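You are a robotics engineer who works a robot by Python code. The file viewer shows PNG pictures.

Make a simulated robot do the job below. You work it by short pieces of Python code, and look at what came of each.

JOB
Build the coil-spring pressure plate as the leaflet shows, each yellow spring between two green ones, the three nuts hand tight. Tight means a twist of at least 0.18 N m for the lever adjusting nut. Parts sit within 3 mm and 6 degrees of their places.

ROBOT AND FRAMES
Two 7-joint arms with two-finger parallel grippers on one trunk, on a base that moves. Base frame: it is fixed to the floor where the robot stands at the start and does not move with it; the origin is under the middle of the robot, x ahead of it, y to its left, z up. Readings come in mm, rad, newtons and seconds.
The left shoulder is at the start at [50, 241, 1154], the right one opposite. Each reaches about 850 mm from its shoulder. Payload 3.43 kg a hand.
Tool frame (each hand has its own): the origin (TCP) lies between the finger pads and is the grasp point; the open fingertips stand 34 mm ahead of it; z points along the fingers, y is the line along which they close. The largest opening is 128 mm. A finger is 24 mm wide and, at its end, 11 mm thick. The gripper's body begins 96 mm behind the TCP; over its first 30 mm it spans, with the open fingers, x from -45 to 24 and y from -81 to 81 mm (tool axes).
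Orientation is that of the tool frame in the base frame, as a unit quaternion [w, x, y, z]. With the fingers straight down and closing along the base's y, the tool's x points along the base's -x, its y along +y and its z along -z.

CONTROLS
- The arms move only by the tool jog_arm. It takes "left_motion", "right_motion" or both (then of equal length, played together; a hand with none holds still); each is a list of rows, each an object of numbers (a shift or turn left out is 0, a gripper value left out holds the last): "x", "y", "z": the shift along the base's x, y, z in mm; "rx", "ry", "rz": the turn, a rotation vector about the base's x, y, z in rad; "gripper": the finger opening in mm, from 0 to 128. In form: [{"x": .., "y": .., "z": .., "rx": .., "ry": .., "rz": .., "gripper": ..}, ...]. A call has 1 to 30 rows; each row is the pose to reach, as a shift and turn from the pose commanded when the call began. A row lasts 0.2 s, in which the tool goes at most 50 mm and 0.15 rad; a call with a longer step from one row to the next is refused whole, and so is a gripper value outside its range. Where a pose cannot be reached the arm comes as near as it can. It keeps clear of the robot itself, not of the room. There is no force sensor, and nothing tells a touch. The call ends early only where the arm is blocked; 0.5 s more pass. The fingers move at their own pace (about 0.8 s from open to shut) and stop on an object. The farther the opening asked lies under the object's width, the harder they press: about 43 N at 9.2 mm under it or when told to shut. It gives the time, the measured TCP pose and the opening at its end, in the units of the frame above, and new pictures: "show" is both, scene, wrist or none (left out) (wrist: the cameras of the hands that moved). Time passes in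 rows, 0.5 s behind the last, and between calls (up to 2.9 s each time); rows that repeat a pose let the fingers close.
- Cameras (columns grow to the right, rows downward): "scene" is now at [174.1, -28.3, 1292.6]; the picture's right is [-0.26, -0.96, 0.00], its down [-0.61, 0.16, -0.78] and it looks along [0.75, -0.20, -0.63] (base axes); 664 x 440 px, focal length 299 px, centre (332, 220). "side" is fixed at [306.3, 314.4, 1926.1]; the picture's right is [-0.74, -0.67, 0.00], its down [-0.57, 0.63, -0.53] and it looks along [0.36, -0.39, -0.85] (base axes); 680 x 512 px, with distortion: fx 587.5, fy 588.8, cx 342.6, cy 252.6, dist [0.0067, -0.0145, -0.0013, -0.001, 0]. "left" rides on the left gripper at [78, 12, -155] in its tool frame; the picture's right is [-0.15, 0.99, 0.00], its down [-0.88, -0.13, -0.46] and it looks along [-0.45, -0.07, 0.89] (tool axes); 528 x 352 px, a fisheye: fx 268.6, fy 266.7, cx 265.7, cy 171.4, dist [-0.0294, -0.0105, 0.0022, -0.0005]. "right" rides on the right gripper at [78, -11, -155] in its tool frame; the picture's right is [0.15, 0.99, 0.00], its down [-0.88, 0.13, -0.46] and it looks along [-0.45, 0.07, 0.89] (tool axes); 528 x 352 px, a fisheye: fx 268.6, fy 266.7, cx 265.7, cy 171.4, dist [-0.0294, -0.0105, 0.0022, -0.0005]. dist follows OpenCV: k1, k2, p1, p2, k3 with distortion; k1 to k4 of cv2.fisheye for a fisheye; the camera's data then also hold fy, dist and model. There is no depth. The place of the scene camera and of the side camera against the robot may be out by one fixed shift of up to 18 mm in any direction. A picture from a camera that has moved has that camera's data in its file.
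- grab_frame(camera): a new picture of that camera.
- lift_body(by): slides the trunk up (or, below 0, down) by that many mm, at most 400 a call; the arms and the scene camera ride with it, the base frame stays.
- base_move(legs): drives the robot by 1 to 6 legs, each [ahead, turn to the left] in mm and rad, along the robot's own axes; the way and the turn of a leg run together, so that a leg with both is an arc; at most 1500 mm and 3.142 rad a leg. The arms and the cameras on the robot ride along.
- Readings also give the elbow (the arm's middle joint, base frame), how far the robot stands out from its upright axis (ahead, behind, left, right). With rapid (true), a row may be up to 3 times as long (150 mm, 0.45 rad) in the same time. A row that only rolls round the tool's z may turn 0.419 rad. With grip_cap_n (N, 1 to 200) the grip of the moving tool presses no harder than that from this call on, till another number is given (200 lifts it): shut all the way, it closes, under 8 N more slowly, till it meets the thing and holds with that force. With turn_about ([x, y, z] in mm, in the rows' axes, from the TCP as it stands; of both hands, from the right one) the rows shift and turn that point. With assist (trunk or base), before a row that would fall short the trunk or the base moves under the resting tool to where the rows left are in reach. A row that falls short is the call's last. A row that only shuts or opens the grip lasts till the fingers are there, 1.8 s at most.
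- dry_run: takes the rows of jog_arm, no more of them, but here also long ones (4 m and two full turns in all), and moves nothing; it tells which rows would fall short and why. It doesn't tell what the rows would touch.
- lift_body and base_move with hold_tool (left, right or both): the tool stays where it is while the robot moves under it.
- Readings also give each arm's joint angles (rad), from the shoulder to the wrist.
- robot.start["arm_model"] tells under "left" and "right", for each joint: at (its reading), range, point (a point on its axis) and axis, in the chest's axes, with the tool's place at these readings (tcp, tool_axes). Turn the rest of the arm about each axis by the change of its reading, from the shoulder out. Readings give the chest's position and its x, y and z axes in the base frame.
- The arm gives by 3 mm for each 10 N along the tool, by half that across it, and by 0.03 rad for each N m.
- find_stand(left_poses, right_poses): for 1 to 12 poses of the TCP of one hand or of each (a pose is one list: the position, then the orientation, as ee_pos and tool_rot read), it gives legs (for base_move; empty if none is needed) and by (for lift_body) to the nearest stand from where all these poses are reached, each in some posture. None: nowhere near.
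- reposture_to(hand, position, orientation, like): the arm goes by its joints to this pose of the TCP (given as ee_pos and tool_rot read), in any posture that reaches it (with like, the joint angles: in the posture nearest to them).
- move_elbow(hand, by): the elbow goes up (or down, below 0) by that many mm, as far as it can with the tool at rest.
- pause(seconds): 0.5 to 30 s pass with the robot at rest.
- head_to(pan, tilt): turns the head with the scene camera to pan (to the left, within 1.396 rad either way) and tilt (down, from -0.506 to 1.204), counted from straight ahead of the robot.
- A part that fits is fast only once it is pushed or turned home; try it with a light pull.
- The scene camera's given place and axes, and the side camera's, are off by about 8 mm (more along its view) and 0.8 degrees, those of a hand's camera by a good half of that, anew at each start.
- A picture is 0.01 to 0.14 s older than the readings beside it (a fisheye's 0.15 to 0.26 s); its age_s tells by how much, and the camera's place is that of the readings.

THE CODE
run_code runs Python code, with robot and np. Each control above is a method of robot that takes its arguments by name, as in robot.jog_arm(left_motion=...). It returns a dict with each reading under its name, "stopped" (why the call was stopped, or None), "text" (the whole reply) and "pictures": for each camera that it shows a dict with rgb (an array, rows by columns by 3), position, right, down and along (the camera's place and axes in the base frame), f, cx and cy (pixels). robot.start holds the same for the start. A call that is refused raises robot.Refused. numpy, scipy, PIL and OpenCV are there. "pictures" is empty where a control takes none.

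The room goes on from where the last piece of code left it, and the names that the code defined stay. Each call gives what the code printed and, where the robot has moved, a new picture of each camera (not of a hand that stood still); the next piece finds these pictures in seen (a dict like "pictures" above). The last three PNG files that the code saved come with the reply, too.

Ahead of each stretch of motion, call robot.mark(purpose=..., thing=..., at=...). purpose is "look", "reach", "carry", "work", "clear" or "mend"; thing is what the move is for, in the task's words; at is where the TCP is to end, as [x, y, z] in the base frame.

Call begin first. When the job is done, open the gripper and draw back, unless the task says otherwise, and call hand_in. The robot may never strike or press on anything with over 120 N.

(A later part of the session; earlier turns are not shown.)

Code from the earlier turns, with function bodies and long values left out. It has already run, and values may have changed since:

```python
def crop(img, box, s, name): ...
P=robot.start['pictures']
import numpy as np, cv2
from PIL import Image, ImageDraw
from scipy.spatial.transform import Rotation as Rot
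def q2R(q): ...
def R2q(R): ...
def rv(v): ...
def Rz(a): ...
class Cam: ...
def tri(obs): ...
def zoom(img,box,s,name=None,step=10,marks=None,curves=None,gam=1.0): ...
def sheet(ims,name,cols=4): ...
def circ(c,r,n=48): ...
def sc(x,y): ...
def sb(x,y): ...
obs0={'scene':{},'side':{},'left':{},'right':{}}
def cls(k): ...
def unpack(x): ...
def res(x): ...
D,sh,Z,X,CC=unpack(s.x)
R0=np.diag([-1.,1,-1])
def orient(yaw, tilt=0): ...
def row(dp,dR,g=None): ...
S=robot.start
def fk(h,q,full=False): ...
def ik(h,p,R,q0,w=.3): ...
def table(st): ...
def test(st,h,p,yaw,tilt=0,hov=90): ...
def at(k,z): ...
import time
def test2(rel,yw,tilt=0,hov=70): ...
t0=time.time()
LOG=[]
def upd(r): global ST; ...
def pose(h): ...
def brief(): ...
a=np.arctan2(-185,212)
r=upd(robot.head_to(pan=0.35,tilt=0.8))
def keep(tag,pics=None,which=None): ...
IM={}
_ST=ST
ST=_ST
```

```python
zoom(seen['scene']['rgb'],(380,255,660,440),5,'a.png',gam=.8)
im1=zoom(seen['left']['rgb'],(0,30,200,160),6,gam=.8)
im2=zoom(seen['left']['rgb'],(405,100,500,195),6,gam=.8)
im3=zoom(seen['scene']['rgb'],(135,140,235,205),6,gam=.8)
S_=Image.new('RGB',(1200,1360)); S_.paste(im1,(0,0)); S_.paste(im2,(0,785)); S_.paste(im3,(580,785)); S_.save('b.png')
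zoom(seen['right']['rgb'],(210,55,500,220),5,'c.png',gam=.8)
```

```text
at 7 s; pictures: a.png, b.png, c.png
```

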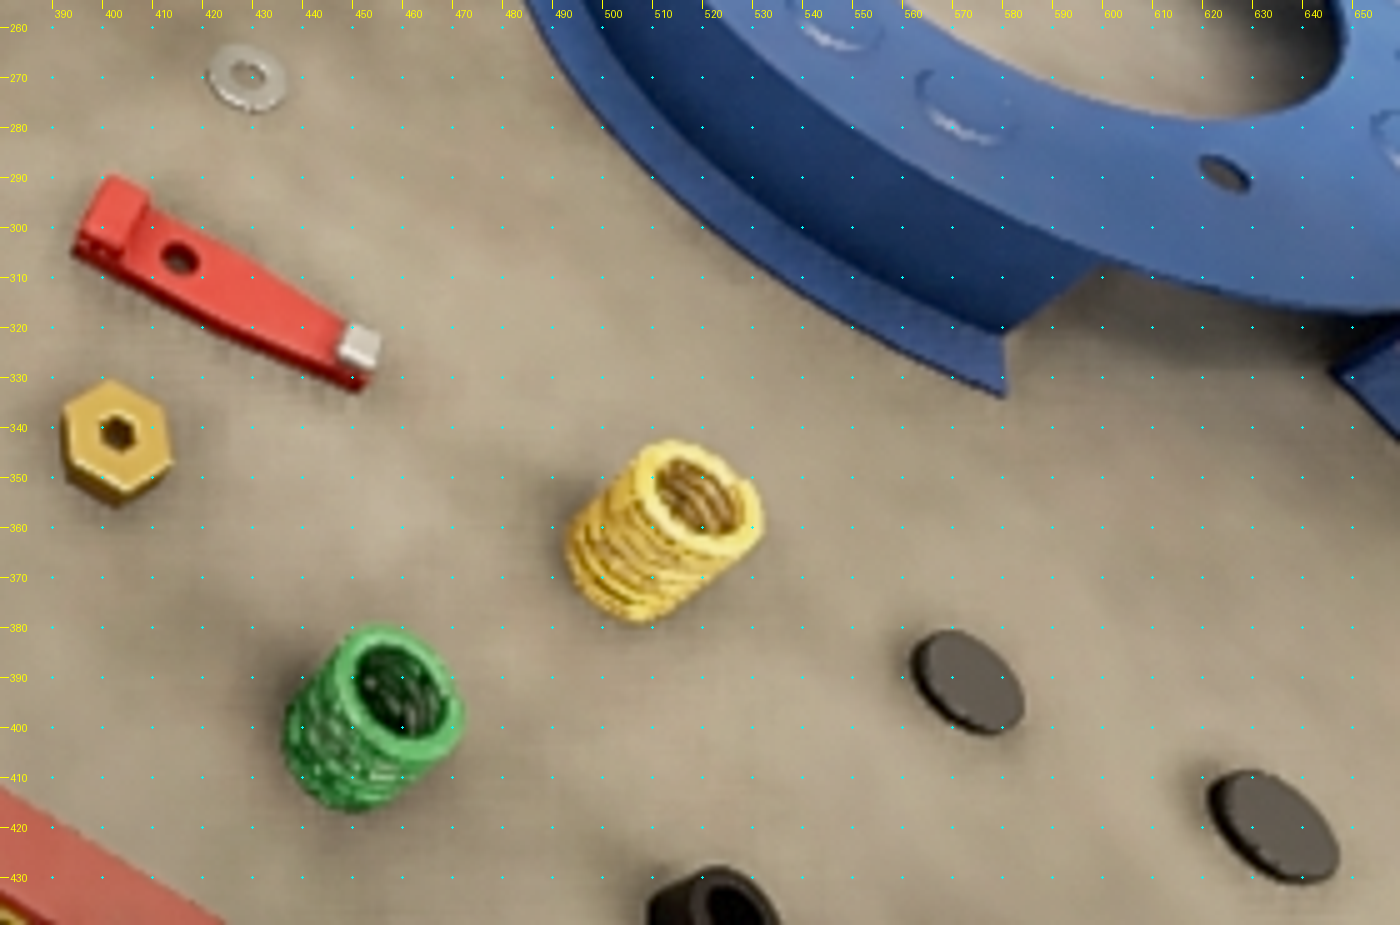

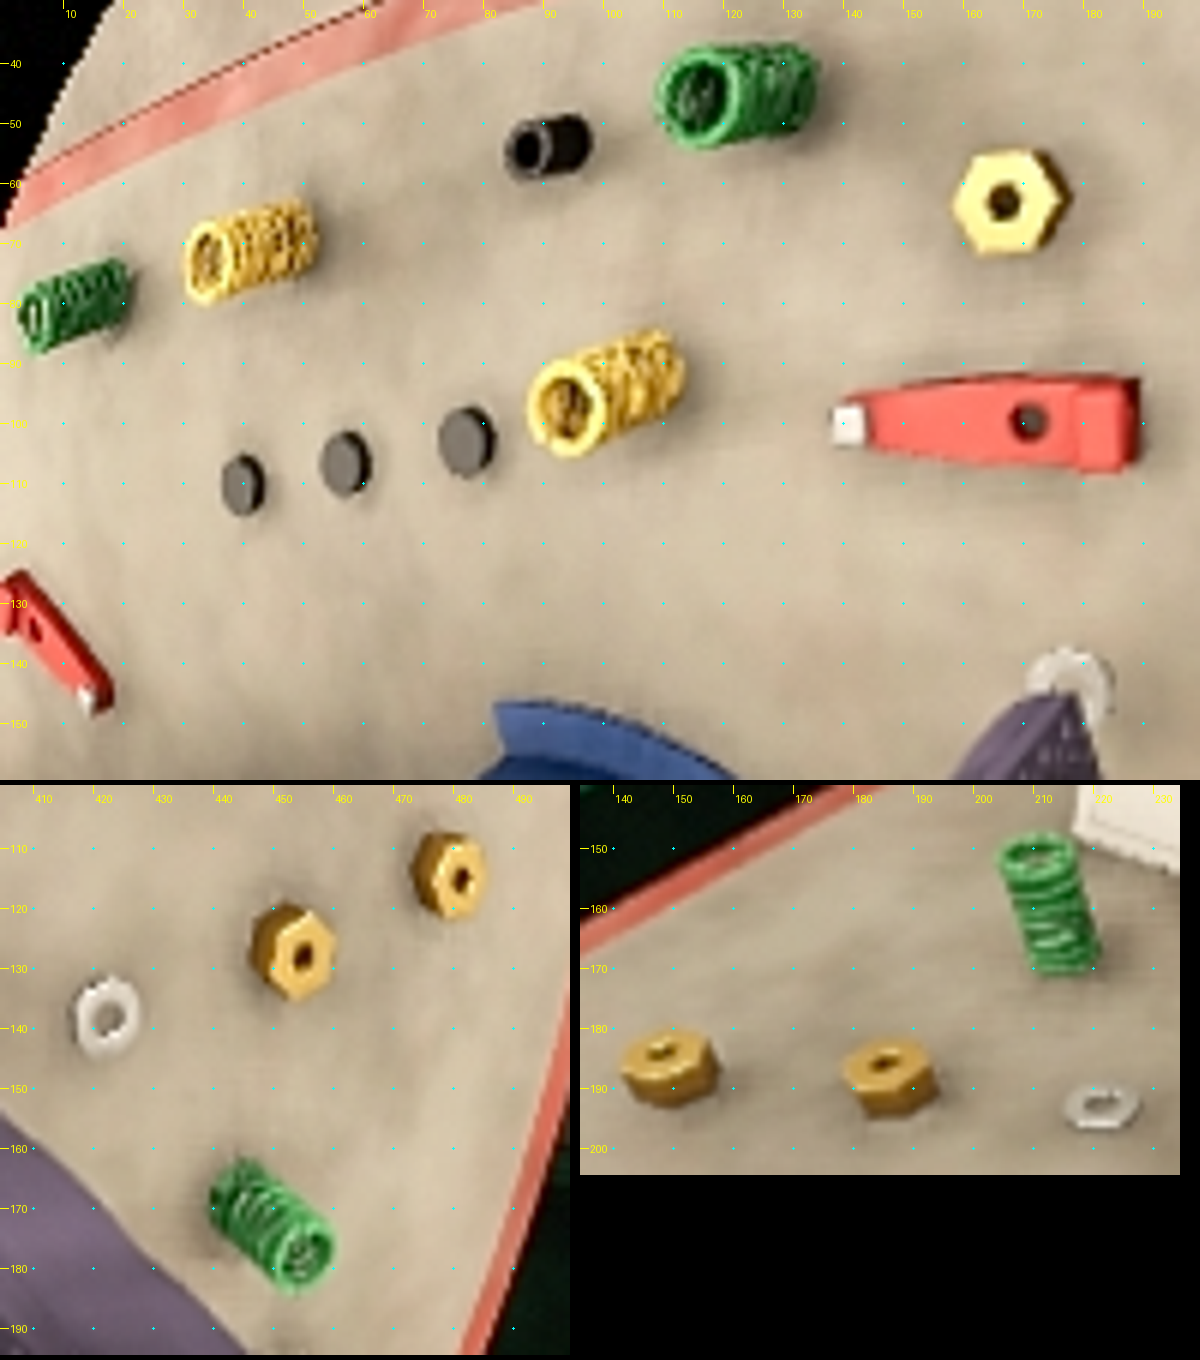

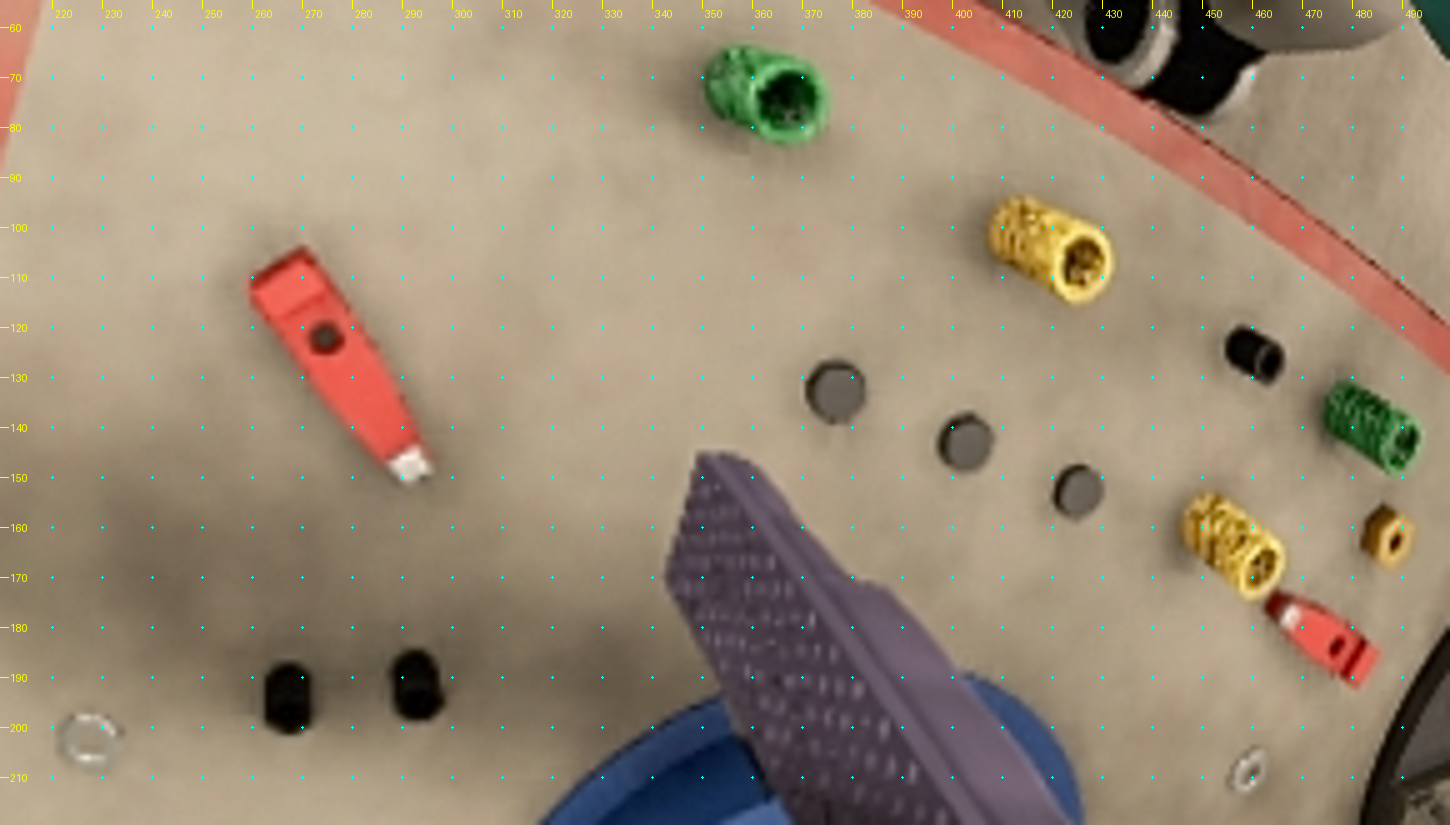

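```python
IM['a_left']['obs']=dict(S0=(332.5,38.6),S1=(262.3,147.9),A0=(277.7,47.9),A1=(259.2,67.8),A2=(250.5,92.7),B0=(291.5,161.1),B1=(314.7,165.3),B2=(338.3,161.7),C0=(382.9,98.6),C1=(377.9,74.9),C2=(364,54.2),
  G=(116,45.8),K1=(87.5,54.4),Y2=(34,73.2),G2=(5.3,82.6),Y1=(94,97.3),nut1=(166.7,63),lev1=(170.8,99.8),disk1=(76.7,103),disk2=(56.6,106.8),disk3=(39.5,110.3),lev2=(5.3,134.3),washC=(422.6,138.2),nut2=(455,128),nut3=(481.2,114.9),G4=(454.8,177.5))
IM['a_scene']['obs']=dict(S0=(242.3,254.2),S1=(345,211.7),S2=(260.5,179.7),A0=(290.8,289.3),A1=(316.2,281.7),A2=(335.3,267.7),B0=(333.2,212.3),B1=(317.7,203.2),B2=(298.7,198.7),C0=(235.5,222.1),C1=(226.3,238.1),C2=(225.4,256),washC=(221.5,192.4),
  washA=(429,269.4),lev1=(415.4,306.1),nut1=(403,341.1),Y1=(518.9,353.9),G=(459.6,393),disk1=(573.8,390.5),disk2=(635.1,419.4),hole3=(624.4,289.2),nut2=(185.3,185.8),nut3=(148.2,184.1),G4=(210.7,151))
IM['a_right']['obs']=dict(G2=(367,74.4),Y2=(425.8,107),lev2=(274.6,122.1),disk3=(377,133),disk2=(402.9,143.2),disk1=(425.4,153.2),K1=(463.2,127),G=(490.5,143.5),Y1=(461.8,167.8),nut1=(488.5,162.6),lev1=(476.7,183.8),washA=(459.4,208.7),washB=(227.5,202.7))
ims=[]
for h,bx in(('left',(160,130,210,190)),('left',(330,110,380,170)),('right',(160,110,210,170)),('right',(330,130,380,190))):
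    ims.append(zoom(IM['a_'+h]['p']['rgb'],bx,12,gam=.6,step=5))
sheet(ims,'a.png',2)
```

```text
at 7 s; pictures: a.png
```

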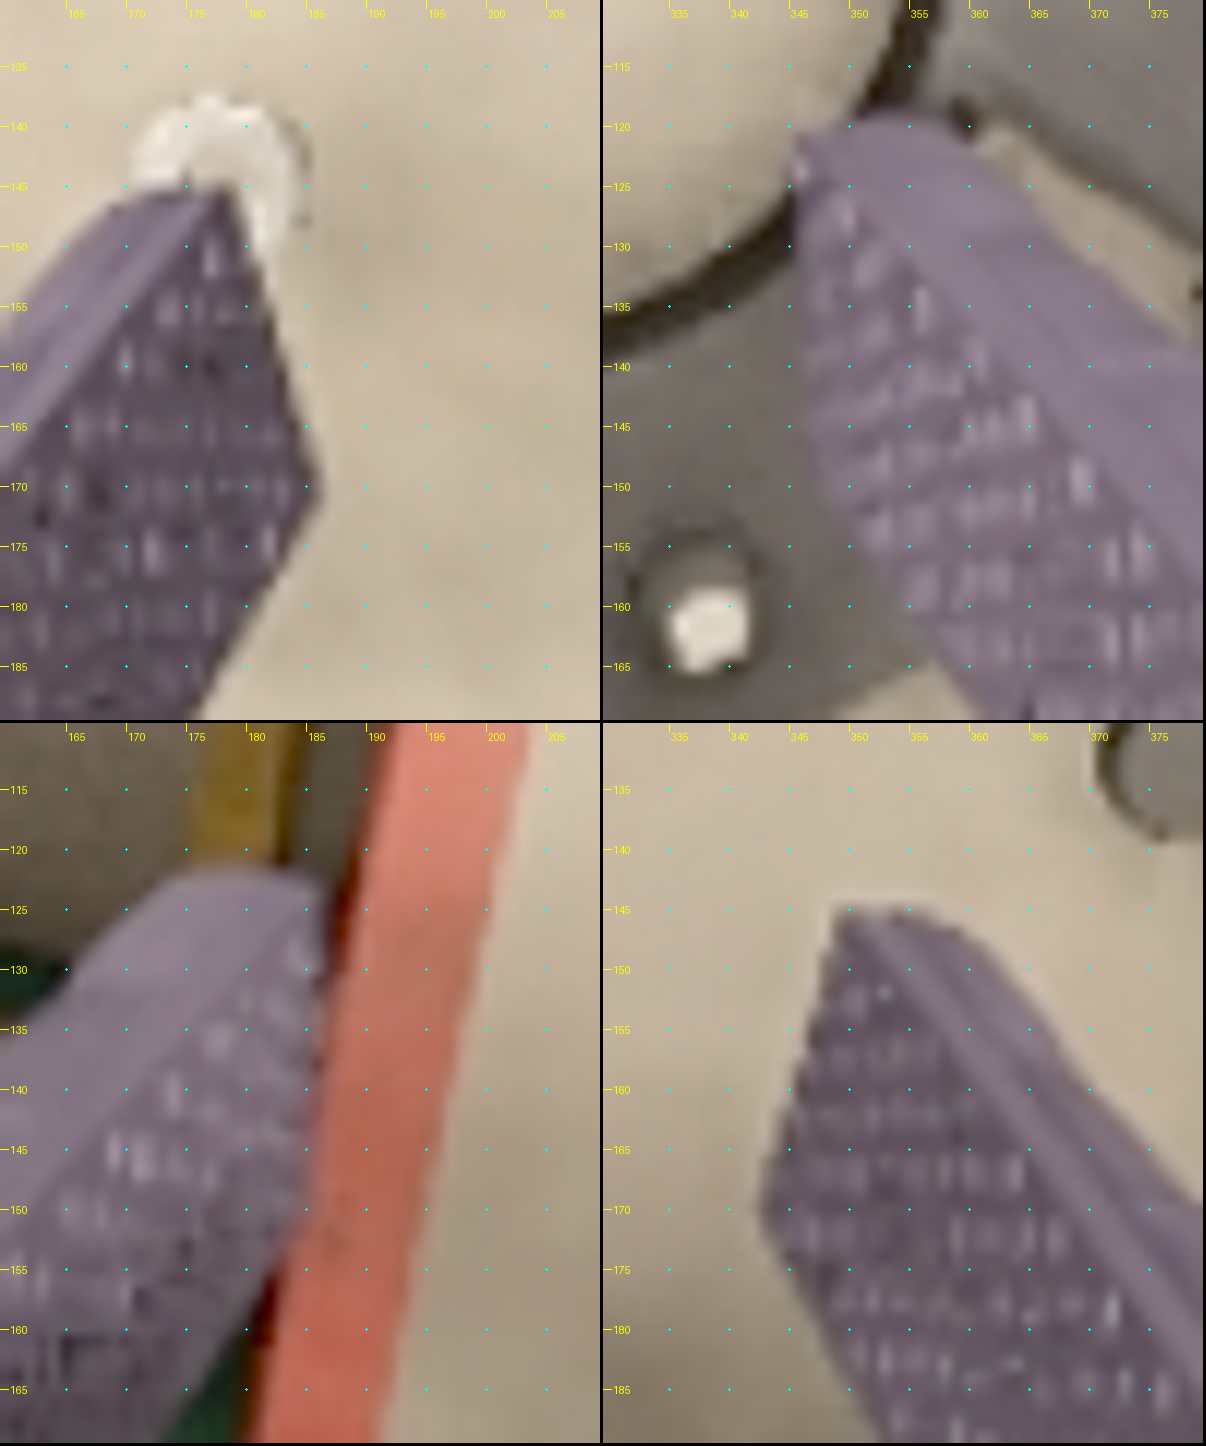

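```python
from scipy.sparse import lil_matrix
def ortho(M): U,_,V=np.linalg.svd(M); return U@V
NOM={'left':(np.array([78,11.6,-155.]),ortho(np.array([[-.147,.9891,0],[-.8803,-.1308,-.456],[-.451,-.067,.89]]).T)),
     'right':(np.array([78,-11.6,-155.]),ortho(np.array([[.147,.9891,0],[-.8803,.1308,-.456],[-.451,.067,.89]]).T))}
FT={'left':[((1,-1),(178.8,144.8)),((-1,-1),(186.5,170.3)),((1,1),(345.2,120.8)),((-1,1),(347.2,148.3))],
    'right':[((1,-1),(186.8,123)),((-1,-1),(185.3,150.5)),((1,1),(349,144.5)),((-1,1),(342.2,170.5))]}
def toolmeas(e):
    c=Cam(e['p']); t,Rn=NOM[e['cam']]; R=ortho(c.R@Rn.T*2+e['R']); return (c.pos-R@t+e['tcp'])/2,R
PANG=dict(S0=0,A0=38,A1=60,A2=82,S1=120,B0=158,B1=180,B2=202,S2=240,C0=278,C1=300,C2=322)
PAR={'m_left':np.zeros(6),'m_right':np.zeros(6),'m_scene':np.zeros(6),'m_side':np.zeros(6),'shift':np.zeros(3),'plate':np.array([650,6.4,np.radians(169.3)]),'geo':np.array([97,91.5,22.]),'tip':np.array([12,34.,64])}
for k in Z: PAR['z_'+k]=np.array([Z[k]])
for k in X:
    if k not in PANG: PAR['x_'+k]=X[k][:2].copy()
def point(k,PR=None):
    PR=PR or PAR
    k0=k.split('@')[0]
    if k0 in PANG:
        a=PANG[k0]; pl=PR['plate'+('@'+k.split('@')[1] if '@' in k else '')]; g=PR['geo']
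        if k0[0]!='S': a=round((a-60)/120)*120+60+(int(k0[1])-1)*g[2]
        r=g[1] if k0[0]=='S' else g[0]; a=np.radians(a)+pl[2]
        return np.array([pl[0]+r*np.cos(a),pl[1]+r*np.sin(a),PR['z_'+cls(k0)][0]])
    return np.r_[PR['x_'+k],PR['z_'+cls(k)]]
def toolcam(h,PR=None):
    PR=PR or PAR; t,Rn=NOM[h]; d=PR['m_'+h]; return Cam(P[h],t+Rn@d[:3],Rn@rv(d[3:]))
def toolpose(key,PR=None):
    PR=PR or PAR; e=IM[key]
    if 'tm' not in e: e['tm']=toolmeas(e)
    d=PR.get('i_'+key,np.zeros(6)); p,R=e['tm']; return p+d[:3],rv(d[3:])@R
def cam(key,PR=None):
    PR=PR or PAR; e=IM[key]; h=e['cam']
    if h in NOM:
        p,R=toolpose(key,PR); c=toolcam(h,PR); return Cam(e['p'],p+R@c.pos,R@c.R)
    if 'c0' not in e: e['c0']=Cam(e['p'])
    c=e['c0'].adj(PR['m_'+h]); c.pos=c.pos+PR['shift']
    if h=='scene':
        d=PR.get('i_'+key,np.zeros(6)); c.pos=c.pos+d[:3]; c.R=rv(d[3:])@c.R
    return c
EXTRA=[]
def BA(verbose=True,only=None):
    keys=[k for k,e in IM.items() if e['obs'] and (only is None or k in only)]
    for k in keys:
        if IM[k]['cam']!='side': PAR.setdefault('i_'+k,np.zeros(6))
    blocks=[]
    for key in keys:
        e=IM[key]; ks=list(e['obs']); uv=np.array([e['obs'][k] for k in ks],float); sg=np.array([[.5 if cls(k) in('spr','blk') else .3] for k in ks])*e.get('sg',1)
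        dep={'m_'+e['cam'],'shift','geo'}|({'i_'+key} if e['cam']!='side' else set())
        for k in ks:
            dep|={'z_'+cls(k.split('@')[0])}|({'plate'+('@'+k.split('@')[1] if '@' in k else '')} if k.split('@')[0] in PANG else {'x_'+k})
        blocks.append((dep,lambda PR,key=key,ks=ks,uv=uv,sg=sg:((cam(key,PR).proj([point(k,PR) for k in ks])-uv)/sg).ravel()))
        if e['cam']!='side': blocks.append(({'i_'+key},lambda PR,key=key:PR['i_'+key]/[.8,.8,.8,.0015,.0015,.0015]))
    if only is None:
        for h in NOM:
            blocks.append(({'m_'+h,'tip'},lambda PR,h=h:np.r_[PR['m_'+h]/[3,3,3,.005,.005,.005],np.ravel([(toolcam(h,PR).proj([s[0]*PR['tip'][0],s[1]*PR['tip'][2],PR['tip'][1]])-uv)/.5 for s,uv in FT[h]])]))
        for h in('scene','side'): blocks.append(({'m_'+h},lambda PR,h=h:PR['m_'+h]/[5,5,7,.009,.009,.009]))
        blocks.append(({'shift','tip'},lambda PR:np.r_[PR['shift']/8,(PR['tip']-[12,34,64])/[1.5,1,.6]]))
        blocks+=EXTRA
        free=sorted(set().union(*[b[0] for b in blocks]))
    else: free=['i_'+k for k in keys]
    sl={};o=0
    for k in free: sl[k]=slice(o,o+len(PAR[k])); o+=len(PAR[k])
    for it in range(5):
        rs=[b[1](PAR) for b in blocks]; r=np.concatenate(rs); J=np.zeros((len(r),o)); i0=0
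        for (dep,f),r0 in zip(blocks,rs):
            for k in dep:
                if k not in sl: continue
                for j in range(len(PAR[k])):
                    v=PAR[k][j]; PAR[k][j]=v+1e-5; J[i0:i0+len(r0),sl[k].start+j]=(f(PAR)-r0)/1e-5; PAR[k][j]=v
            i0+=len(r0)
        w=1/(1+(r/2.5)**2); H=J.T@(J*w[:,None])+1e-6*np.eye(o); dx=-np.linalg.solve(H,J.T@(w*r))
        for k in free: PAR[k]+=dx[sl[k]]
        if np.abs(J@dx).max()<.05: break
    sd=np.sqrt(np.diag(np.linalg.inv(H)))
    if verbose:
        print('rms',np.sqrt(np.mean(r**2)).round(2),len(r))
        for k in free:
            if k[:2] in('m_','i_'):
                if k[0]=='m' or verbose>1 or only: print(k,PAR[k][:3],PAR[k][3:]*1e3,'sd',sd[sl[k]][:3],sd[sl[k]][3:]*1e3)
            elif k[:2] not in('x_','z_'): print(k,PAR[k].round(3).tolist(),'sd',sd[sl[k]])
        if only is None: print({k:(round(PAR[k][0],1),round(sd[sl[k]][0],1)) for k in free if k[:2]=='z_'})
        for key in keys:
            c=cam(key); bad={k:np.round(c.proj(point(k))-uv,1).tolist() for k,uv in IM[key]['obs'].items() if np.abs(c.proj(point(k))-uv).max()>.9}
            if bad: print(key,bad)
np.set_printoptions(legacy='1.25')
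BA(2)
for k in X: print(k,point(k),end='; ')
```

```text
rms 0.66 412
geo [98.035, 92.138, 21.971] sd [0.2  0.24 0.06]
i_a_left [-0.18 -0.19 -0.06] [-1.57  0.48 -0.75] sd [0.61 0.58 0.63] [1.31 1.4  1.16]
i_a_right [-0.3   0.16  0.06] [-0.19  0.03  0.66] sd [0.66 0.68 0.69] [1.3  1.4  1.19]
i_a_scene [-0.22 -0.08  0.14] [-0.41 -0.1   0.16] sd [0.76 0.76 0.64] [1.2  1.29 1.13]
i_s_left [-0.03  0.43 -0.18] [ 0.75 -0.15  0.8 ] sd [0.66 0.67 0.68] [1.28 1.4  1.16]
i_s_right [ 0.56 -0.34  0.22] [-0.03 -0.24 -0.84] sd [0.65 0.62 0.7 ] [1.28 1.39 1.19]
i_s_scene [ 0.18  0.05 -0.22] [ 0.01 -0.35 -0.2 ] sd [0.76 0.75 0.65] [1.23 1.25 1.14]
m_left [3.92 3.33 3.78] [-0.08 -7.93  0.79] sd [0.4  0.68 1.57] [2.48 1.53 1.49]
m_right [-0.51  2.61 -2.01] [-2.33 -3.6   4.65] sd [0.47 0.72 1.6 ] [2.63 1.81 1.55]
m_scene [-3.79  7.59 -0.01] [18.2 13.2 -8.1] sd [2.13 3.19 3.16] [1.75 1.76 1.47]
m_side [ 0.   -2.18 -0.72] [-0.33 -3.5  -1.44] sd [2.74 2.96 3.96] [2.07 2.15 1.49]
plate [656.272, 6.2, 2.948] sd [0.98 0.65 0.  ]
shift [-1.477, -6.445, -4.72] sd [2.21 2.15 4.2 ]
tip [11.51, 34.076, 64.201] sd [0.17 0.94 0.47]
{'z_blk': (897.5, 1.8), 'z_dis': (881.4, 1.7), 'z_hol': (926.5, 1.8), 'z_lev': (886.4, 1.7), 'z_nut': (890.1, 1.7), 'z_peg': (906.2, 1.7), 'z_spr': (921.7, 1.7), 'z_stud': (963.3, 1.7), 'z_was': (878.6, 1.8)}
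s_scene {'washC': [1.0, -0.6]}
s_left {'Y2': [-1.3, -0.3]}
A0 [568.88 -38.23 906.24]; A1 [591.85 -67.7  906.24]; A2 [624.18 -86.43 906.24]; B0 [738.44 -47.27 906.24]; B1 [752.48 -12.64 906.24]; B2 [752.54  24.73 906.24]; C0 [661.49 104.1  906.24]; C1 [624.48  98.94 906.24]; C2 [592.09  80.31 906.24]; G [ 500.12 -260.89  921.7 ]; G2 [ 437.79 -576.74  921.7 ]; G3 [ 871.89 -264.96  921.7 ]; G4 [819.02 253.53 921.7 ]; G5 [ 890.11 -757.4   921.7 ]; G6 [ 871.18 -860.17  921.7 ]; K1 [ 487.59 -335.49  897.47]; K2 [ 664.26 -651.52  897.47]; K3 [ 674.15 -696.49  897.47]; S0 [565.85  23.9  963.34]; S1 [686.15 -80.96 963.34]; S2 [716.81  75.65 963.34]; Y1 [ 563.25 -326.24  921.7 ]; Y2 [ 466.89 -460.84  921.7 ]; Y3 [ 804.52 -845.69  921.7 ]; disk1 [ 559.89 -402.7   881.41]; disk2 [ 548.2  -461.6   881.41]; disk3 [ 536.66 -520.47  881.41]; hole1 [ 819.58 -367.05  926.5 ]; hole2 [ 850.1  -523.35  926.5 ]; hole3 [ 698.67 -471.26  926.5 ]; lev1 [ 609.98 -210.47  886.35]; lev2 [ 539.7  -699.92  886.35]; lev3 [ 819.77 -712.76  886.35]; nut1 [ 552.1  -200.24  890.15]; nut2 [733.06 264.13 890.15]; nut3 [713.8  337.79 890.15]; washA [ 686.54 -224.78  878.58]; washB [ 708.17 -768.92  878.58]; washC [748.59 194.44 878.58];
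at 7 s; pictures: none, as the robot has not moved
```

```python
from scipy.ndimage import map_coordinates, gaussian_filter
from scipy.spatial import ConvexHull
from scipy.optimize import minimize
def feat(rgb,kind):
    f=rgb.astype(float); r,g,b=f[...,0],f[...,1],f[...,2]; s=r+g+b+30
    if kind=='G': return np.clip((g-r)/s*3,-.1,.35)*300
    if kind=='Y': return np.clip(((r+g)/2-b)/s*3,.2,.55)*300
    if kind=='R': return np.clip((r-g)/s*3,.1,.7)*200
    if kind=='B': return np.clip((b-r)/s*3,-.2,.5)*200
    if kind=='D': return -f.mean(2)
    if kind=='L': return f.mean(2)
def hullpts(uv,n=80):
    h=uv[ConvexHull(uv).vertices]; return resamp(h,n)
def resamp(h,n=80):
    h=np.vstack([h,h[:1]]); s=np.r_[0,np.cumsum(np.linalg.norm(np.diff(h,axis=0),axis=1))]; t=np.linspace(0,s[-1],n,endpoint=False)
    p=np.stack([np.interp(t,s,h[:,0]),np.interp(t,s,h[:,1])],1); d=np.roll(p,-1,0)-np.roll(p,1,0); nn=np.stack([d[:,1],-d[:,0]],1); nn/=np.linalg.norm(nn,axis=1,keepdims=True)+1e-9
    if np.sum(p[:,0]*np.roll(p[:,1],-1)-p[:,1]*np.roll(p[:,0],-1))<0: nn=-nn
    return p,nn
def samp(F,p): return map_coordinates(F,[p[...,1],p[...,0]],order=1,mode='nearest')
def escore(F,p,n,d=.8): return (samp(F,p-d*n)-samp(F,p+d*n)).mean(-1)
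def cyl(c,x,y,z0,z1,r): return c.proj(np.vstack([circ([x,y,z0],r,32),circ([x,y,z1],r,32)]))
def maxi(f,x0,st):
    x0=np.array(x0,float); s=minimize(lambda x:-f(x),x0,method='Nelder-Mead',options=dict(initial_simplex=np.vstack([x0,x0+np.diag(st)]),xatol=.01,fatol=.005,maxiter=1500)); return s.x,-s.fun
for k,keys,kind,x0 in(('Y1',['a_left','a_scene','s_scene','s_side','a_right'],'Y',[877,922,13.5]),('G',['a_left','a_scene','s_scene','s_side','s_left'],'G',[877,922,13.5]),('G2',['a_right','s_right','s_scene','s_side'],'G',[877,922,13.5]),('Y2',['a_right','s_right','s_scene','s_side','a_left'],'Y',[877,922,13.5]),('K1',['a_left','s_right','s_scene','s_side','s_left'],'D',[877,898,8]),('K2',['a_right','s_scene','s_side'],'D',[877,898,8]),('disk1',['a_right','a_scene','a_left','s_scene','s_side'],'D',[877,881,11])):
    cs=[(cam(q),feat(IM[q]['p']['rgb'],kind)) for q in keys]
    print(k,*maxi(lambda x:np.mean([escore(F,*hullpts(cyl(c,*x))) for c,F in cs]),np.r_[point(k)[:2],x0],[1,1,2,2,.7]),point(k))
cs=[(cam(q),feat(IM[q]['p']['rgb'],'D')) for q in('a_left','a_scene','s_scene','s_side')]
print('plate',*maxi(lambda x:np.mean([escore(F,*hullpts(cyl(c,*x),200)) for c,F in cs]),[656.3,6.2,877,893,125],[1,1,2,2,1]))
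cs=[(cam(q),feat(IM[q]['p']['rgb'],'D')) for q in('a_left','a_scene','s_scene','s_side')]
def T(obs): return tri([(cam(k),uv) for k,uv in obs.items()])
print('pad S1 inner corners',T({'a_left':(271.8,116),'a_scene':(328.6,243.2),'s_side':(336,308)}),T({'a_left':(283,132.5),'a_scene':(328.3,229.3),'s_side':(322,302)}))
print('pad S0',T({'a_left':(311.8,56.3),'a_scene':(268.8,272),'s_scene':(248.8,250)}),T({'a_left':(312.3,19.5),'a_scene':(245.5,298),'s_scene':(244.5,271.3)}))
print('stud base',T({'a_left':(323.3,39.5),'a_scene':(249.3,277.5),'s_scene':(237,257.8)}))
print('ear top',T({'a_left':(313.6,31.5),'a_scene':(252,286),'s_scene':(244.2,260.5)}))
print('lever tip top',T({'a_left':(140.9,100.2),'a_scene':(451.5,323),'s_scene':sc(285,532)}),'heel top',T({'a_left':(182.5,101),'a_scene':(402.5,296),'s_scene':sc(110,517)}))
```

```text
Y1 [ 563.64 -326.79  876.55  920.16   14.37] 53.27172018471723 [ 563.25 -326.24  921.7 ]
G [ 500.28 -261.24  877.85  920.64   13.44] 90.54542084000609 [ 500.12 -260.89  921.7 ]
G2 [ 437.98 -576.95  879.06  922.2    13.5 ] 84.98145654924667 [ 437.79 -576.74  921.7 ]
Y2 [ 466.74 -460.72  877.19  923.1    14.67] 52.50591887087978 [ 466.89 -460.84  921.7 ]
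K1 [ 487.6  -335.25  876.39  897.07    8.61] 103.49106319346193 [ 487.59 -335.49  897.47]
K2 [ 664.28 -652.14  876.61  897.12    8.56] 76.25921832526993 [ 664.26 -651.52  897.47]
disk1 [ 559.89 -402.58  877.31  882.41   10.83] 74.0935517928688 [ 559.89 -402.7   881.41]
plate [656.95   6.31 874.94 893.3  125.43] 39.5030631230907
pad S1 inner corners (array([662.55, -62.68, 909.08]), [array([ 0.8, -0.2]), array([-0.2,  0.7]), array([ 0.1, -0.9])]) (array([689.9 , -52.57, 910.93]), [array([0. , 0.4]), array([-0.6,  0.5]), array([ 0.1, -0.4])])
pad S0 (array([587.37,   4.93, 905.  ]), [array([-0.4, -0.1]), array([ 0. , -0.5]), array([-0.2,  0.3])]) (array([535.9 ,  14.5 , 907.14]), [array([-0.2,  0.2]), array([-0.2,  0.5]), array([-0.2, -0.3])])
stud base (array([565.79,  24.19, 911.34]), [array([0.2, 0. ]), array([-0.1, -0.2]), array([0.3, 0.1])])
ear top (array([553.07,  12.39, 914.16]), [array([ 0.1, -0. ]), array([-0.1, -0.3]), array([0.2, 0.2])])
lever tip top (array([ 596.75, -259.96,  888.74]), [array([0.3, 0.1]), array([0.3, 1. ]), array([-0.2, -0.5])]) heel top (array([ 615.37, -189.87,  894.68]), [array([-0.2, -0.1]), array([ 0.2, -0.2]), array([-0.2,  0.2])])
at 7 s; pictures: none, as the robot has not moved
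```

```python
def s2R(s): return Rz(np.radians(s[3]))@rv([0,-np.radians(s[4]),0])@rv([np.radians(s[5]),0,0])@R0
def R2s(p,R,yaw0):
    e=Rot.from_matrix(R@R0.T).as_euler('ZYX',degrees=True); y=e[0]+360*round((yaw0-e[0])/360); return np.array([*p,y,-e[1],e[2]])
CMD={}
def sync(h,key=None,yaw0=None):
    p,R=toolpose(key) if key else pose(h); CMD[h]=R2s(p,R,CMD[h][3] if yaw0 is None else yaw0)
sync('left','a_left',0); sync('right','a_right',0)
def W(p,yaw=None,tilt=None,g=None,v=220,r=35,roll=None): return dict(p=np.array(p,float),yaw=yaw,tilt=tilt,g=g,v=v,r=r,roll=roll)
def plan(h,wps,wmax=.62,acc=700.):
    s0=CMD[h]; pts=[s0.copy()]
    for w in wps:
        s=pts[-1].copy(); s[:3]=w['p']
        if w['yaw'] is not None: s[3]=w['yaw']
        if w['tilt'] is not None: s[4]=w['tilt']; s[5]=0
        if w['roll'] is not None: s[5]=w['roll']
        pts.append(s)
    n=len(wps); L=[max(np.linalg.norm((pts[i+1]-pts[i])[:3]),np.linalg.norm((pts[i+1]-pts[i])[3:])*2,1e-6) for i in range(n)]
    rr=[0]+[min(wps[i]['r'],L[i]*(.5 if i>0 else .7),L[i+1]*(.5 if i<n-2 else .7)) for i in range(n-1)]+[0]
    Q=[];V=[];G=[]
    for i in range(n):
        d=(pts[i+1]-pts[i])/L[i]; a=pts[i]+d*rr[i]; b=pts[i+1]-d*rr[i+1]
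        for t in np.linspace(0,1,40,endpoint=(i==n-1)): Q.append(a+(b-a)*t); V.append(wps[i]['v']); G.append(i)
        if i<n-1:
            c=pts[i+1]+(pts[i+2]-pts[i+1])/L[i+1]*rr[i+1]
            for t in np.linspace(0,1,20,endpoint=False): Q.append((1-t)**2*b+2*t*(1-t)*pts[i+1]+t*t*c); V.append(wps[i]['v']*(1-t)+t*wps[i+1]['v']); G.append(i if t<.5 else i+1)
    Q=np.array(Q); dp=np.linalg.norm(np.diff(Q[:,:3],axis=0),axis=1); da=np.radians(np.linalg.norm(np.diff(Q[:,3:],axis=0),axis=1))
    ds=np.maximum(np.maximum(dp,da*220/wmax),1e-9); vl=np.minimum(np.array(V[:-1])*ds/np.maximum(dp,1e-9),220); vl=np.r_[vl,vl[-1]]
    vl[0]=min(vl[0],40); vl[-1]=min(vl[-1],25)
    for i in range(len(ds)): vl[i+1]=min(vl[i+1],np.sqrt(vl[i]**2+2*acc*ds[i]))
    for i in range(len(ds))[::-1]: vl[i]=min(vl[i],np.sqrt(vl[i+1]**2+2*acc*ds[i]))
    t=np.r_[0,np.cumsum(ds/((vl[1:]+vl[:-1])/2))]; N=max(1,int(np.ceil(t[-1]/.2-.15)))
    out=[]
    for tt in np.linspace(0,t[-1],N+1)[1:]:
        s=np.array([np.interp(tt,t,Q[:,j]) for j in range(6)]); gi=G[min(np.searchsorted(t,tt),len(G)-1)]
        gs=[w['g'] for w in wps[:gi+1] if w['g'] is not None]; out.append((s,gs[-1] if gs else None))
    return out
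def rows_of(h,seq):
    s0=CMD[h]; return [row(s[:3]-s0[:3],s2R(s)@s2R(s0).T,g) for s,g in seq]
def play(h,seq,check=True,show='none',**kw):
    for i in range(0,len(seq),30):
        part=seq[i:i+30]; rows=rows_of(h,part)
        if check:
            t=robot.dry_run(**{h+'_motion':rows})['text']
            if 'every row' not in t: raise RuntimeError(t)
        if show!='none': kw['show']=show
        r=upd(robot.jog_arm(**{h+'_motion':rows},**kw)); CMD[h]=part[-1][0].copy()
        if r['stopped']: print(r['text']); raise RuntimeError('stopped '+str(r['stopped']))
    return r
def dry(h,wps): return robot.dry_run(**{h+'_motion':rows_of(h,plan(h,wps)[:30])})['text']
def go(h,wps,purpose=None,thing=None,**kw):
    if purpose: robot.mark(purpose=purpose,thing=thing,at=[round(float(a),1) for a in wps[-1]['p']])
    r=play(h,plan(h,wps),**kw); rep(h); return r
def grip(h,g,**kw):
    r=upd(robot.jog_arm(**{h+'_motion':[dict(gripper=float(g))]},**kw)); print(h,'width',ST[h+'_width'],r['stopped']); return r
def rep(h):
    s=R2s(*pose(h),CMD[h][3]); print(h,'cmd',CMD[h],'read-cmd',s-CMD[h],'w',ST[h+'_width'],'q',np.array(ST[h+'_joint angles']),'elbow',np.round(ST[h+'_elbow']),'chest z',ST['chest position'][2],'t',ST['clock'])
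def snap(tag,*cams):
    for c in cams:
        r=robot.grab_frame(camera=c); keep(tag,r['pictures'],[c])
        if c in NOM: IM[tag+'_'+c]['cmd']=CMD[c].copy()
ZT=877.
y1=point('Y1')
wp=[W([y1[0],y1[1],1010],0,0,g=52),W([y1[0],y1[1],985],v=120)]
print(dry('left',wp)); print(len(plan('left',wp)))
go('left',wp,'reach','yellow spring')
snap('y1h','left')
```

```text
every row is in reach
9
left cmd [ 563.25 -326.24  985.      0.      0.      0.  ] read-cmd [ 0.75  0.54  0.7   0.   -0.11  0.23] w 52.3 q [ 1.84 -0.18 -1.62  1.4  -1.29  1.52 -1.53] elbow [ 556.  -30. 1234.] chest z 1152.6 t 9.6
at 10 s; pictures: scene, left, side
```

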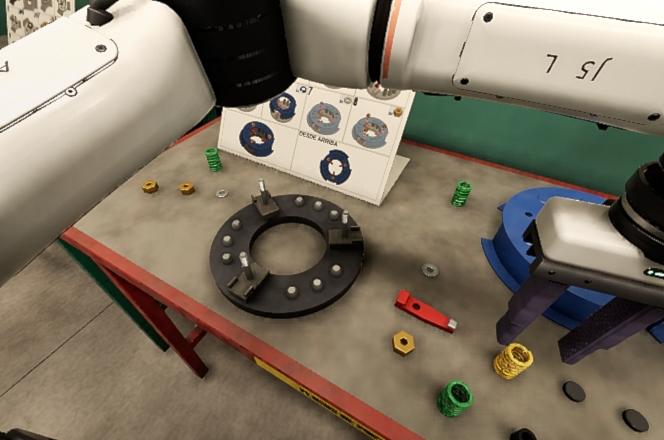

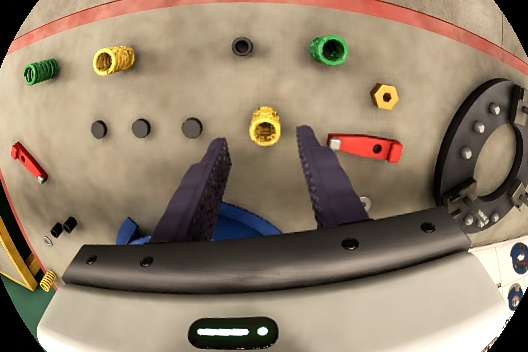

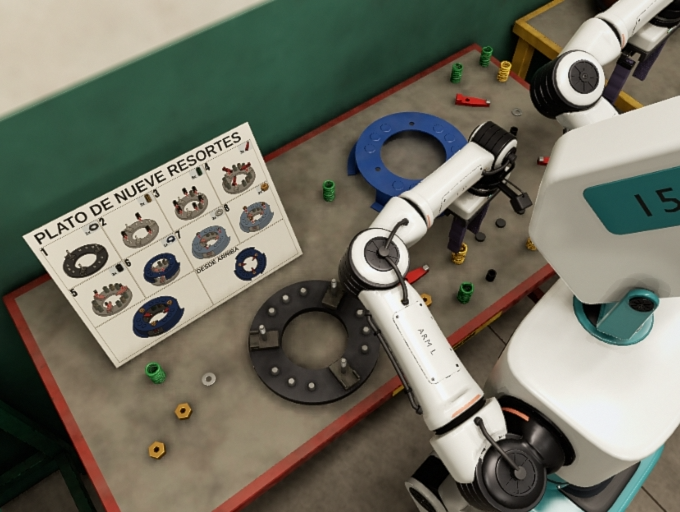

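```python
def outline(c,k,Xk=None):
    p=point(k) if Xk is None else Xk; t=cls(k.split('@')[0])
    if t=='spr': return hullpts(cyl(c,p[0],p[1],p[2]-44.3,p[2],13.5 if k[0]=='G' else 14.1)),k[0]
    if t=='blk': return hullpts(cyl(c,p[0],p[1],p[2]-20.5,p[2],8.4)),'D'
    if t=='dis': return hullpts(cyl(c,p[0],p[1],p[2]-4.3,p[2],10.9)),'D'
    r,kind={'nut':(4.2,'D'),'lev':(4.8,'-R'),'peg':(4.7,'L'),'stud':(4.2,'L'),'was':(11,'L'),'hol':(5.5,'-B')}[t]
    return resamp(c.proj(circ(p,r,32))[:-1],40),kind
def getF(key,kind):
    e=IM[key]; e.setdefault('F',{})
    if kind not in e['F']: e['F'][kind]=-feat(e['p']['rgb'],kind[1:]) if kind[0]=='-' else feat(e['p']['rgb'],kind)
    return e['F'][kind]
def shiftfit(F,p,n,rad=4):
    g=np.arange(-rad,rad+.01,.5); sh=np.stack(np.meshgrid(g,g),-1).reshape(-1,2); s=escore(F,p[None]+sh[:,None],n[None]); b=sh[s.argmax()]
    g=np.arange(-.5,.51,.1); sh=b+np.stack(np.meshgrid(g,g),-1).reshape(-1,2); s=escore(F,p[None]+sh[:,None],n[None]); return sh[s.argmax()],s.max()
def detect(key,ks,rad=4,name='a.png',store=True):
    c=cam(key); ims=[]; out={}
    for k in ks:
        (p,n),kind=outline(c,k); sh,s=shiftfit(getF(key,kind),p,n,rad); uv=c.proj(point(k))+sh; out[k]=(sh.round(1).tolist(),round(s))
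        if store: IM[key]['obs'][k]=uv
        m=(p+sh).mean(0); im=zoom(IM[key]['p']['rgb'],(round(m[0])-25,round(m[1])-25,round(m[0])+25,round(m[1])+25),5,step=0,curves=[np.vstack([p,p[:1]])+sh],gam=.8); ImageDraw.Draw(im).text((3,3),k,fill=(255,255,0)); ims.append(im)
    print(key,out)
    if name: sheet(ims,name,6)
detect('y1h_left',['Y1','Y2','G','G2','K1','disk1','disk2','disk3','nut1','lev1','A0','A1','A2','lev2'])
BA(2); print(point('Y1'),toolpose('y1h_left')[0],CMD['left'])
```

```text
y1h_left {'Y1': ([1.1, -0.6], 56), 'Y2': ([1.2, -0.6], 55), 'G': ([0.7, -0.2], 101), 'G2': ([0.9, -0.2], 89), 'K1': ([2.0, 1.7], 28), 'disk1': ([0.8, -0.5], 59), 'disk2': ([0.7, -0.3], 74), 'disk3': ([0.5, -0.4], 75), 'nut1': ([-0.3, -0.4], 101), 'lev1': ([0.9, -0.4], 13), 'A0': ([-0.6, -1.1], 115), 'A1': ([-0.5, -1.0], 104), 'A2': ([-0.5, -0.9], 97), 'lev2': ([-4.5, 2.3], 38)}
rms 1.04 446
geo [98.102, 92.162, 21.983] sd [0.19 0.23 0.06]
i_a_left [-0.14  0.03 -0.5 ] [-2.76  0.32 -0.47] sd [0.54 0.54 0.56] [1.3  1.37 0.99]
i_a_right [-0.26  0.3   0.03] [-0.21  0.    0.7 ] sd [0.64 0.66 0.68] [1.29 1.4  1.19]
i_a_scene [-0.23 -0.09  0.13] [-0.39 -0.09  0.16] sd [0.76 0.76 0.64] [1.2  1.29 1.13]
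i_s_left [-0.2   0.62 -0.15] [-0.05 -0.07  1.28] sd [0.64 0.66 0.67] [1.21 1.39 1.1 ]
i_s_right [ 0.53 -0.17  0.19] [-0.01 -0.17 -0.81] sd [0.63 0.59 0.69] [1.27 1.38 1.18]
i_s_scene [ 0.19  0.06 -0.22] [-0.01 -0.35 -0.19] sd [0.76 0.75 0.65] [1.23 1.24 1.14]
i_y1h_left [ 0.1  -0.77  0.48] [ 1.49  0.21 -0.81] sd [0.51 0.49 0.57] [1.3  1.44 1.03]
m_left [3.62 3.61 3.84] [ 1.24 -6.73  1.38] sd [0.37 0.65 1.56] [2.3  1.37 1.39]
m_right [-0.44  2.7  -1.84] [-1.92 -3.77  4.39] sd [0.46 0.7  1.59] [2.48 1.74 1.52]
m_scene [-3.78  7.7   0.07] [18.25 13.15 -8.49] sd [2.12 3.18 3.16] [1.72 1.72 1.45]
m_side [ 0.07 -1.85 -0.82] [-0.08 -3.63 -1.72] sd [2.71 2.93 3.95] [2.05 2.08 1.46]
plate [656.198, 6.429, 2.948] sd [0.9  0.62 0.  ]
shift [-1.583, -6.237, -5.16] sd [2.2  2.14 4.2 ]
tip [11.498, 34.056, 64.166] sd [0.17 0.94 0.47]
{'z_blk': (896.8, 1.7), 'z_dis': (881.0, 1.6), 'z_hol': (925.9, 1.8), 'z_lev': (886.2, 1.6), 'z_nut': (889.4, 1.6), 'z_peg': (905.5, 1.6), 'z_spr': (921.2, 1.6), 'z_stud': (962.7, 1.6), 'z_was': (878.1, 1.7)}
s_scene {'washC': [1.0, -0.6]}
s_left {'Y2': [-1.3, -0.3]}
y1h_left {'K1': [-0.5, -1.2], 'lev2': [4.6, -2.0]}
[ 563.23 -326.02  921.19] [ 564.02 -327.8   985.82] [ 563.25 -326.24  985.      0.      0.      0.  ]
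at 10 s; pictures: a.png
```

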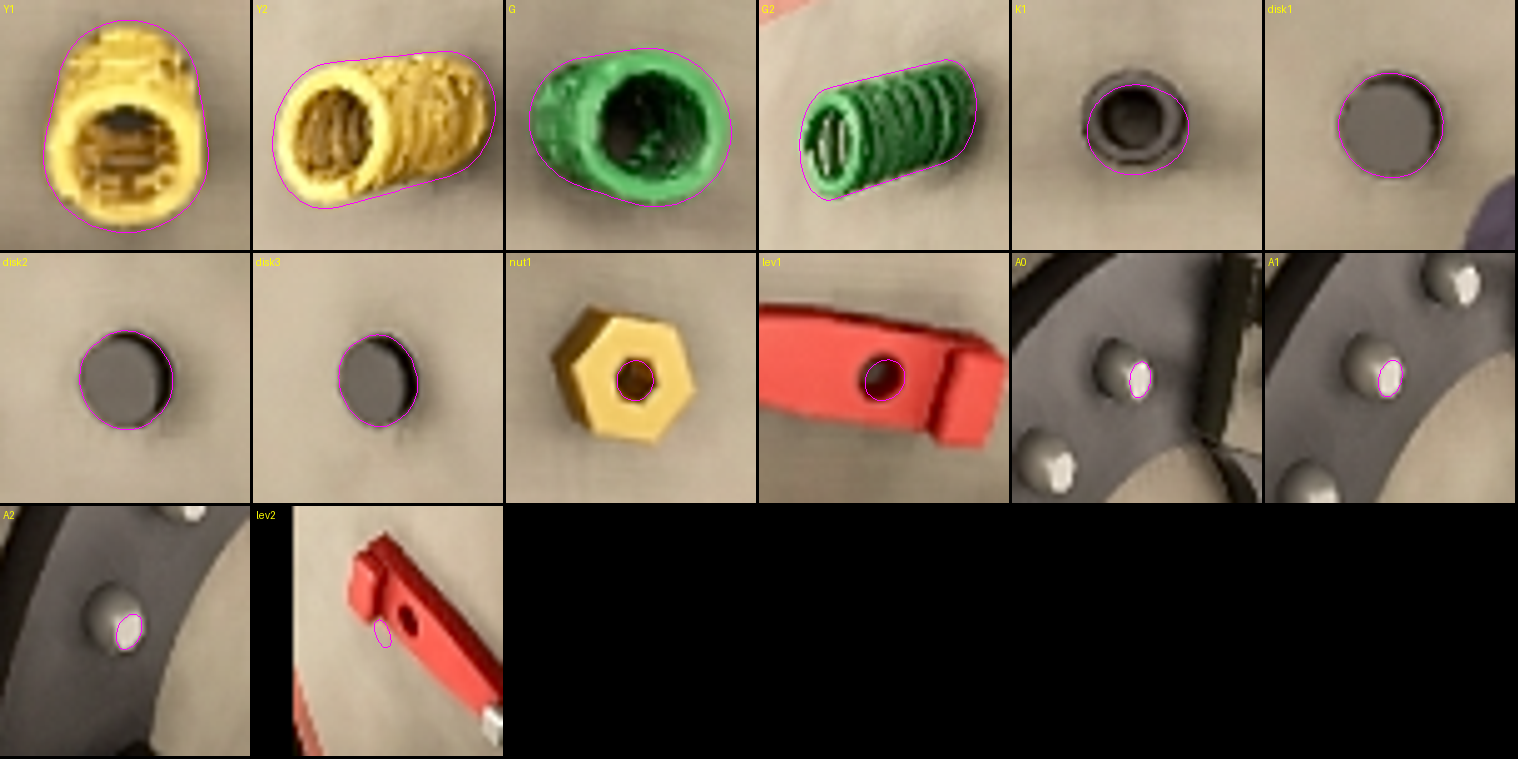

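```python
for k in('K1','lev2'): IM['y1h_left']['obs'].pop(k)
_feat=feat
def feat(rgb,kind):
    if kind=='r': return rgb[...,0].astype(float)
    return _feat(rgb,kind)
def outline(c,k,Xk=None):
    p=point(k) if Xk is None else Xk; t=cls(k.split('@')[0])
    if t=='spr': return hullpts(cyl(c,p[0],p[1],p[2]-44.3,p[2],13.6 if k[0]=='G' else 14.1)),k[0]
    if t=='blk': return hullpts(cyl(c,p[0],p[1],p[2]-20.3,p[2],8.9)),'D'
    if t=='dis': return hullpts(cyl(c,p[0],p[1],p[2]-4.3,p[2],10.9)),'D'
    r,kind={'nut':(4.2,'D'),'lev':(4.8,'-r'),'peg':(4.7,'L'),'stud':(4.2,'L'),'was':(11,'L'),'hol':(5.5,'-B')}[t]
    return resamp(c.proj(circ(p,r,32))[:-1],40),kind
BA(0); sync('left','y1h_left')
y1=point('Y1'); c1=point('C1')
go('left',[W([y1[0],y1[1],962],0,0,v=120),W([y1[0],y1[1],928],v=90)],'reach','yellow spring')
grip('left',21)
go('left',[W([y1[0],y1[1],1035],v=200,r=50),W([c1[0],c1[1],1040],r=45),W([c1[0],c1[1],970],v=130)],'carry','yellow spring')
snap('y1p','left')
```

```text
left cmd [ 563.23 -325.99  928.      0.      0.      0.  ] read-cmd [-1.43  0.49 -1.3  -0.11  0.11 -0.11] w 52.3 q [ 1.74 -0.17 -1.71  1.46 -1.38  1.42 -1.5 ] elbow [ 564.  -29. 1201.] chest z 1152.6 t 10.7
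left width 21.0 None
left cmd [624.35  99.22 970.     0.     0.     0.  ] read-cmd [-2.55  1.18 -2.1   0.46  0.11 -0.12] w 21.0 q [ 1.75  1.14 -1.61  2.01 -1.45  1.64 -2.22] elbow [ 424.  325. 1181.] chest z 1155.1 t 15.2
at 15 s; pictures: scene, left, side
```

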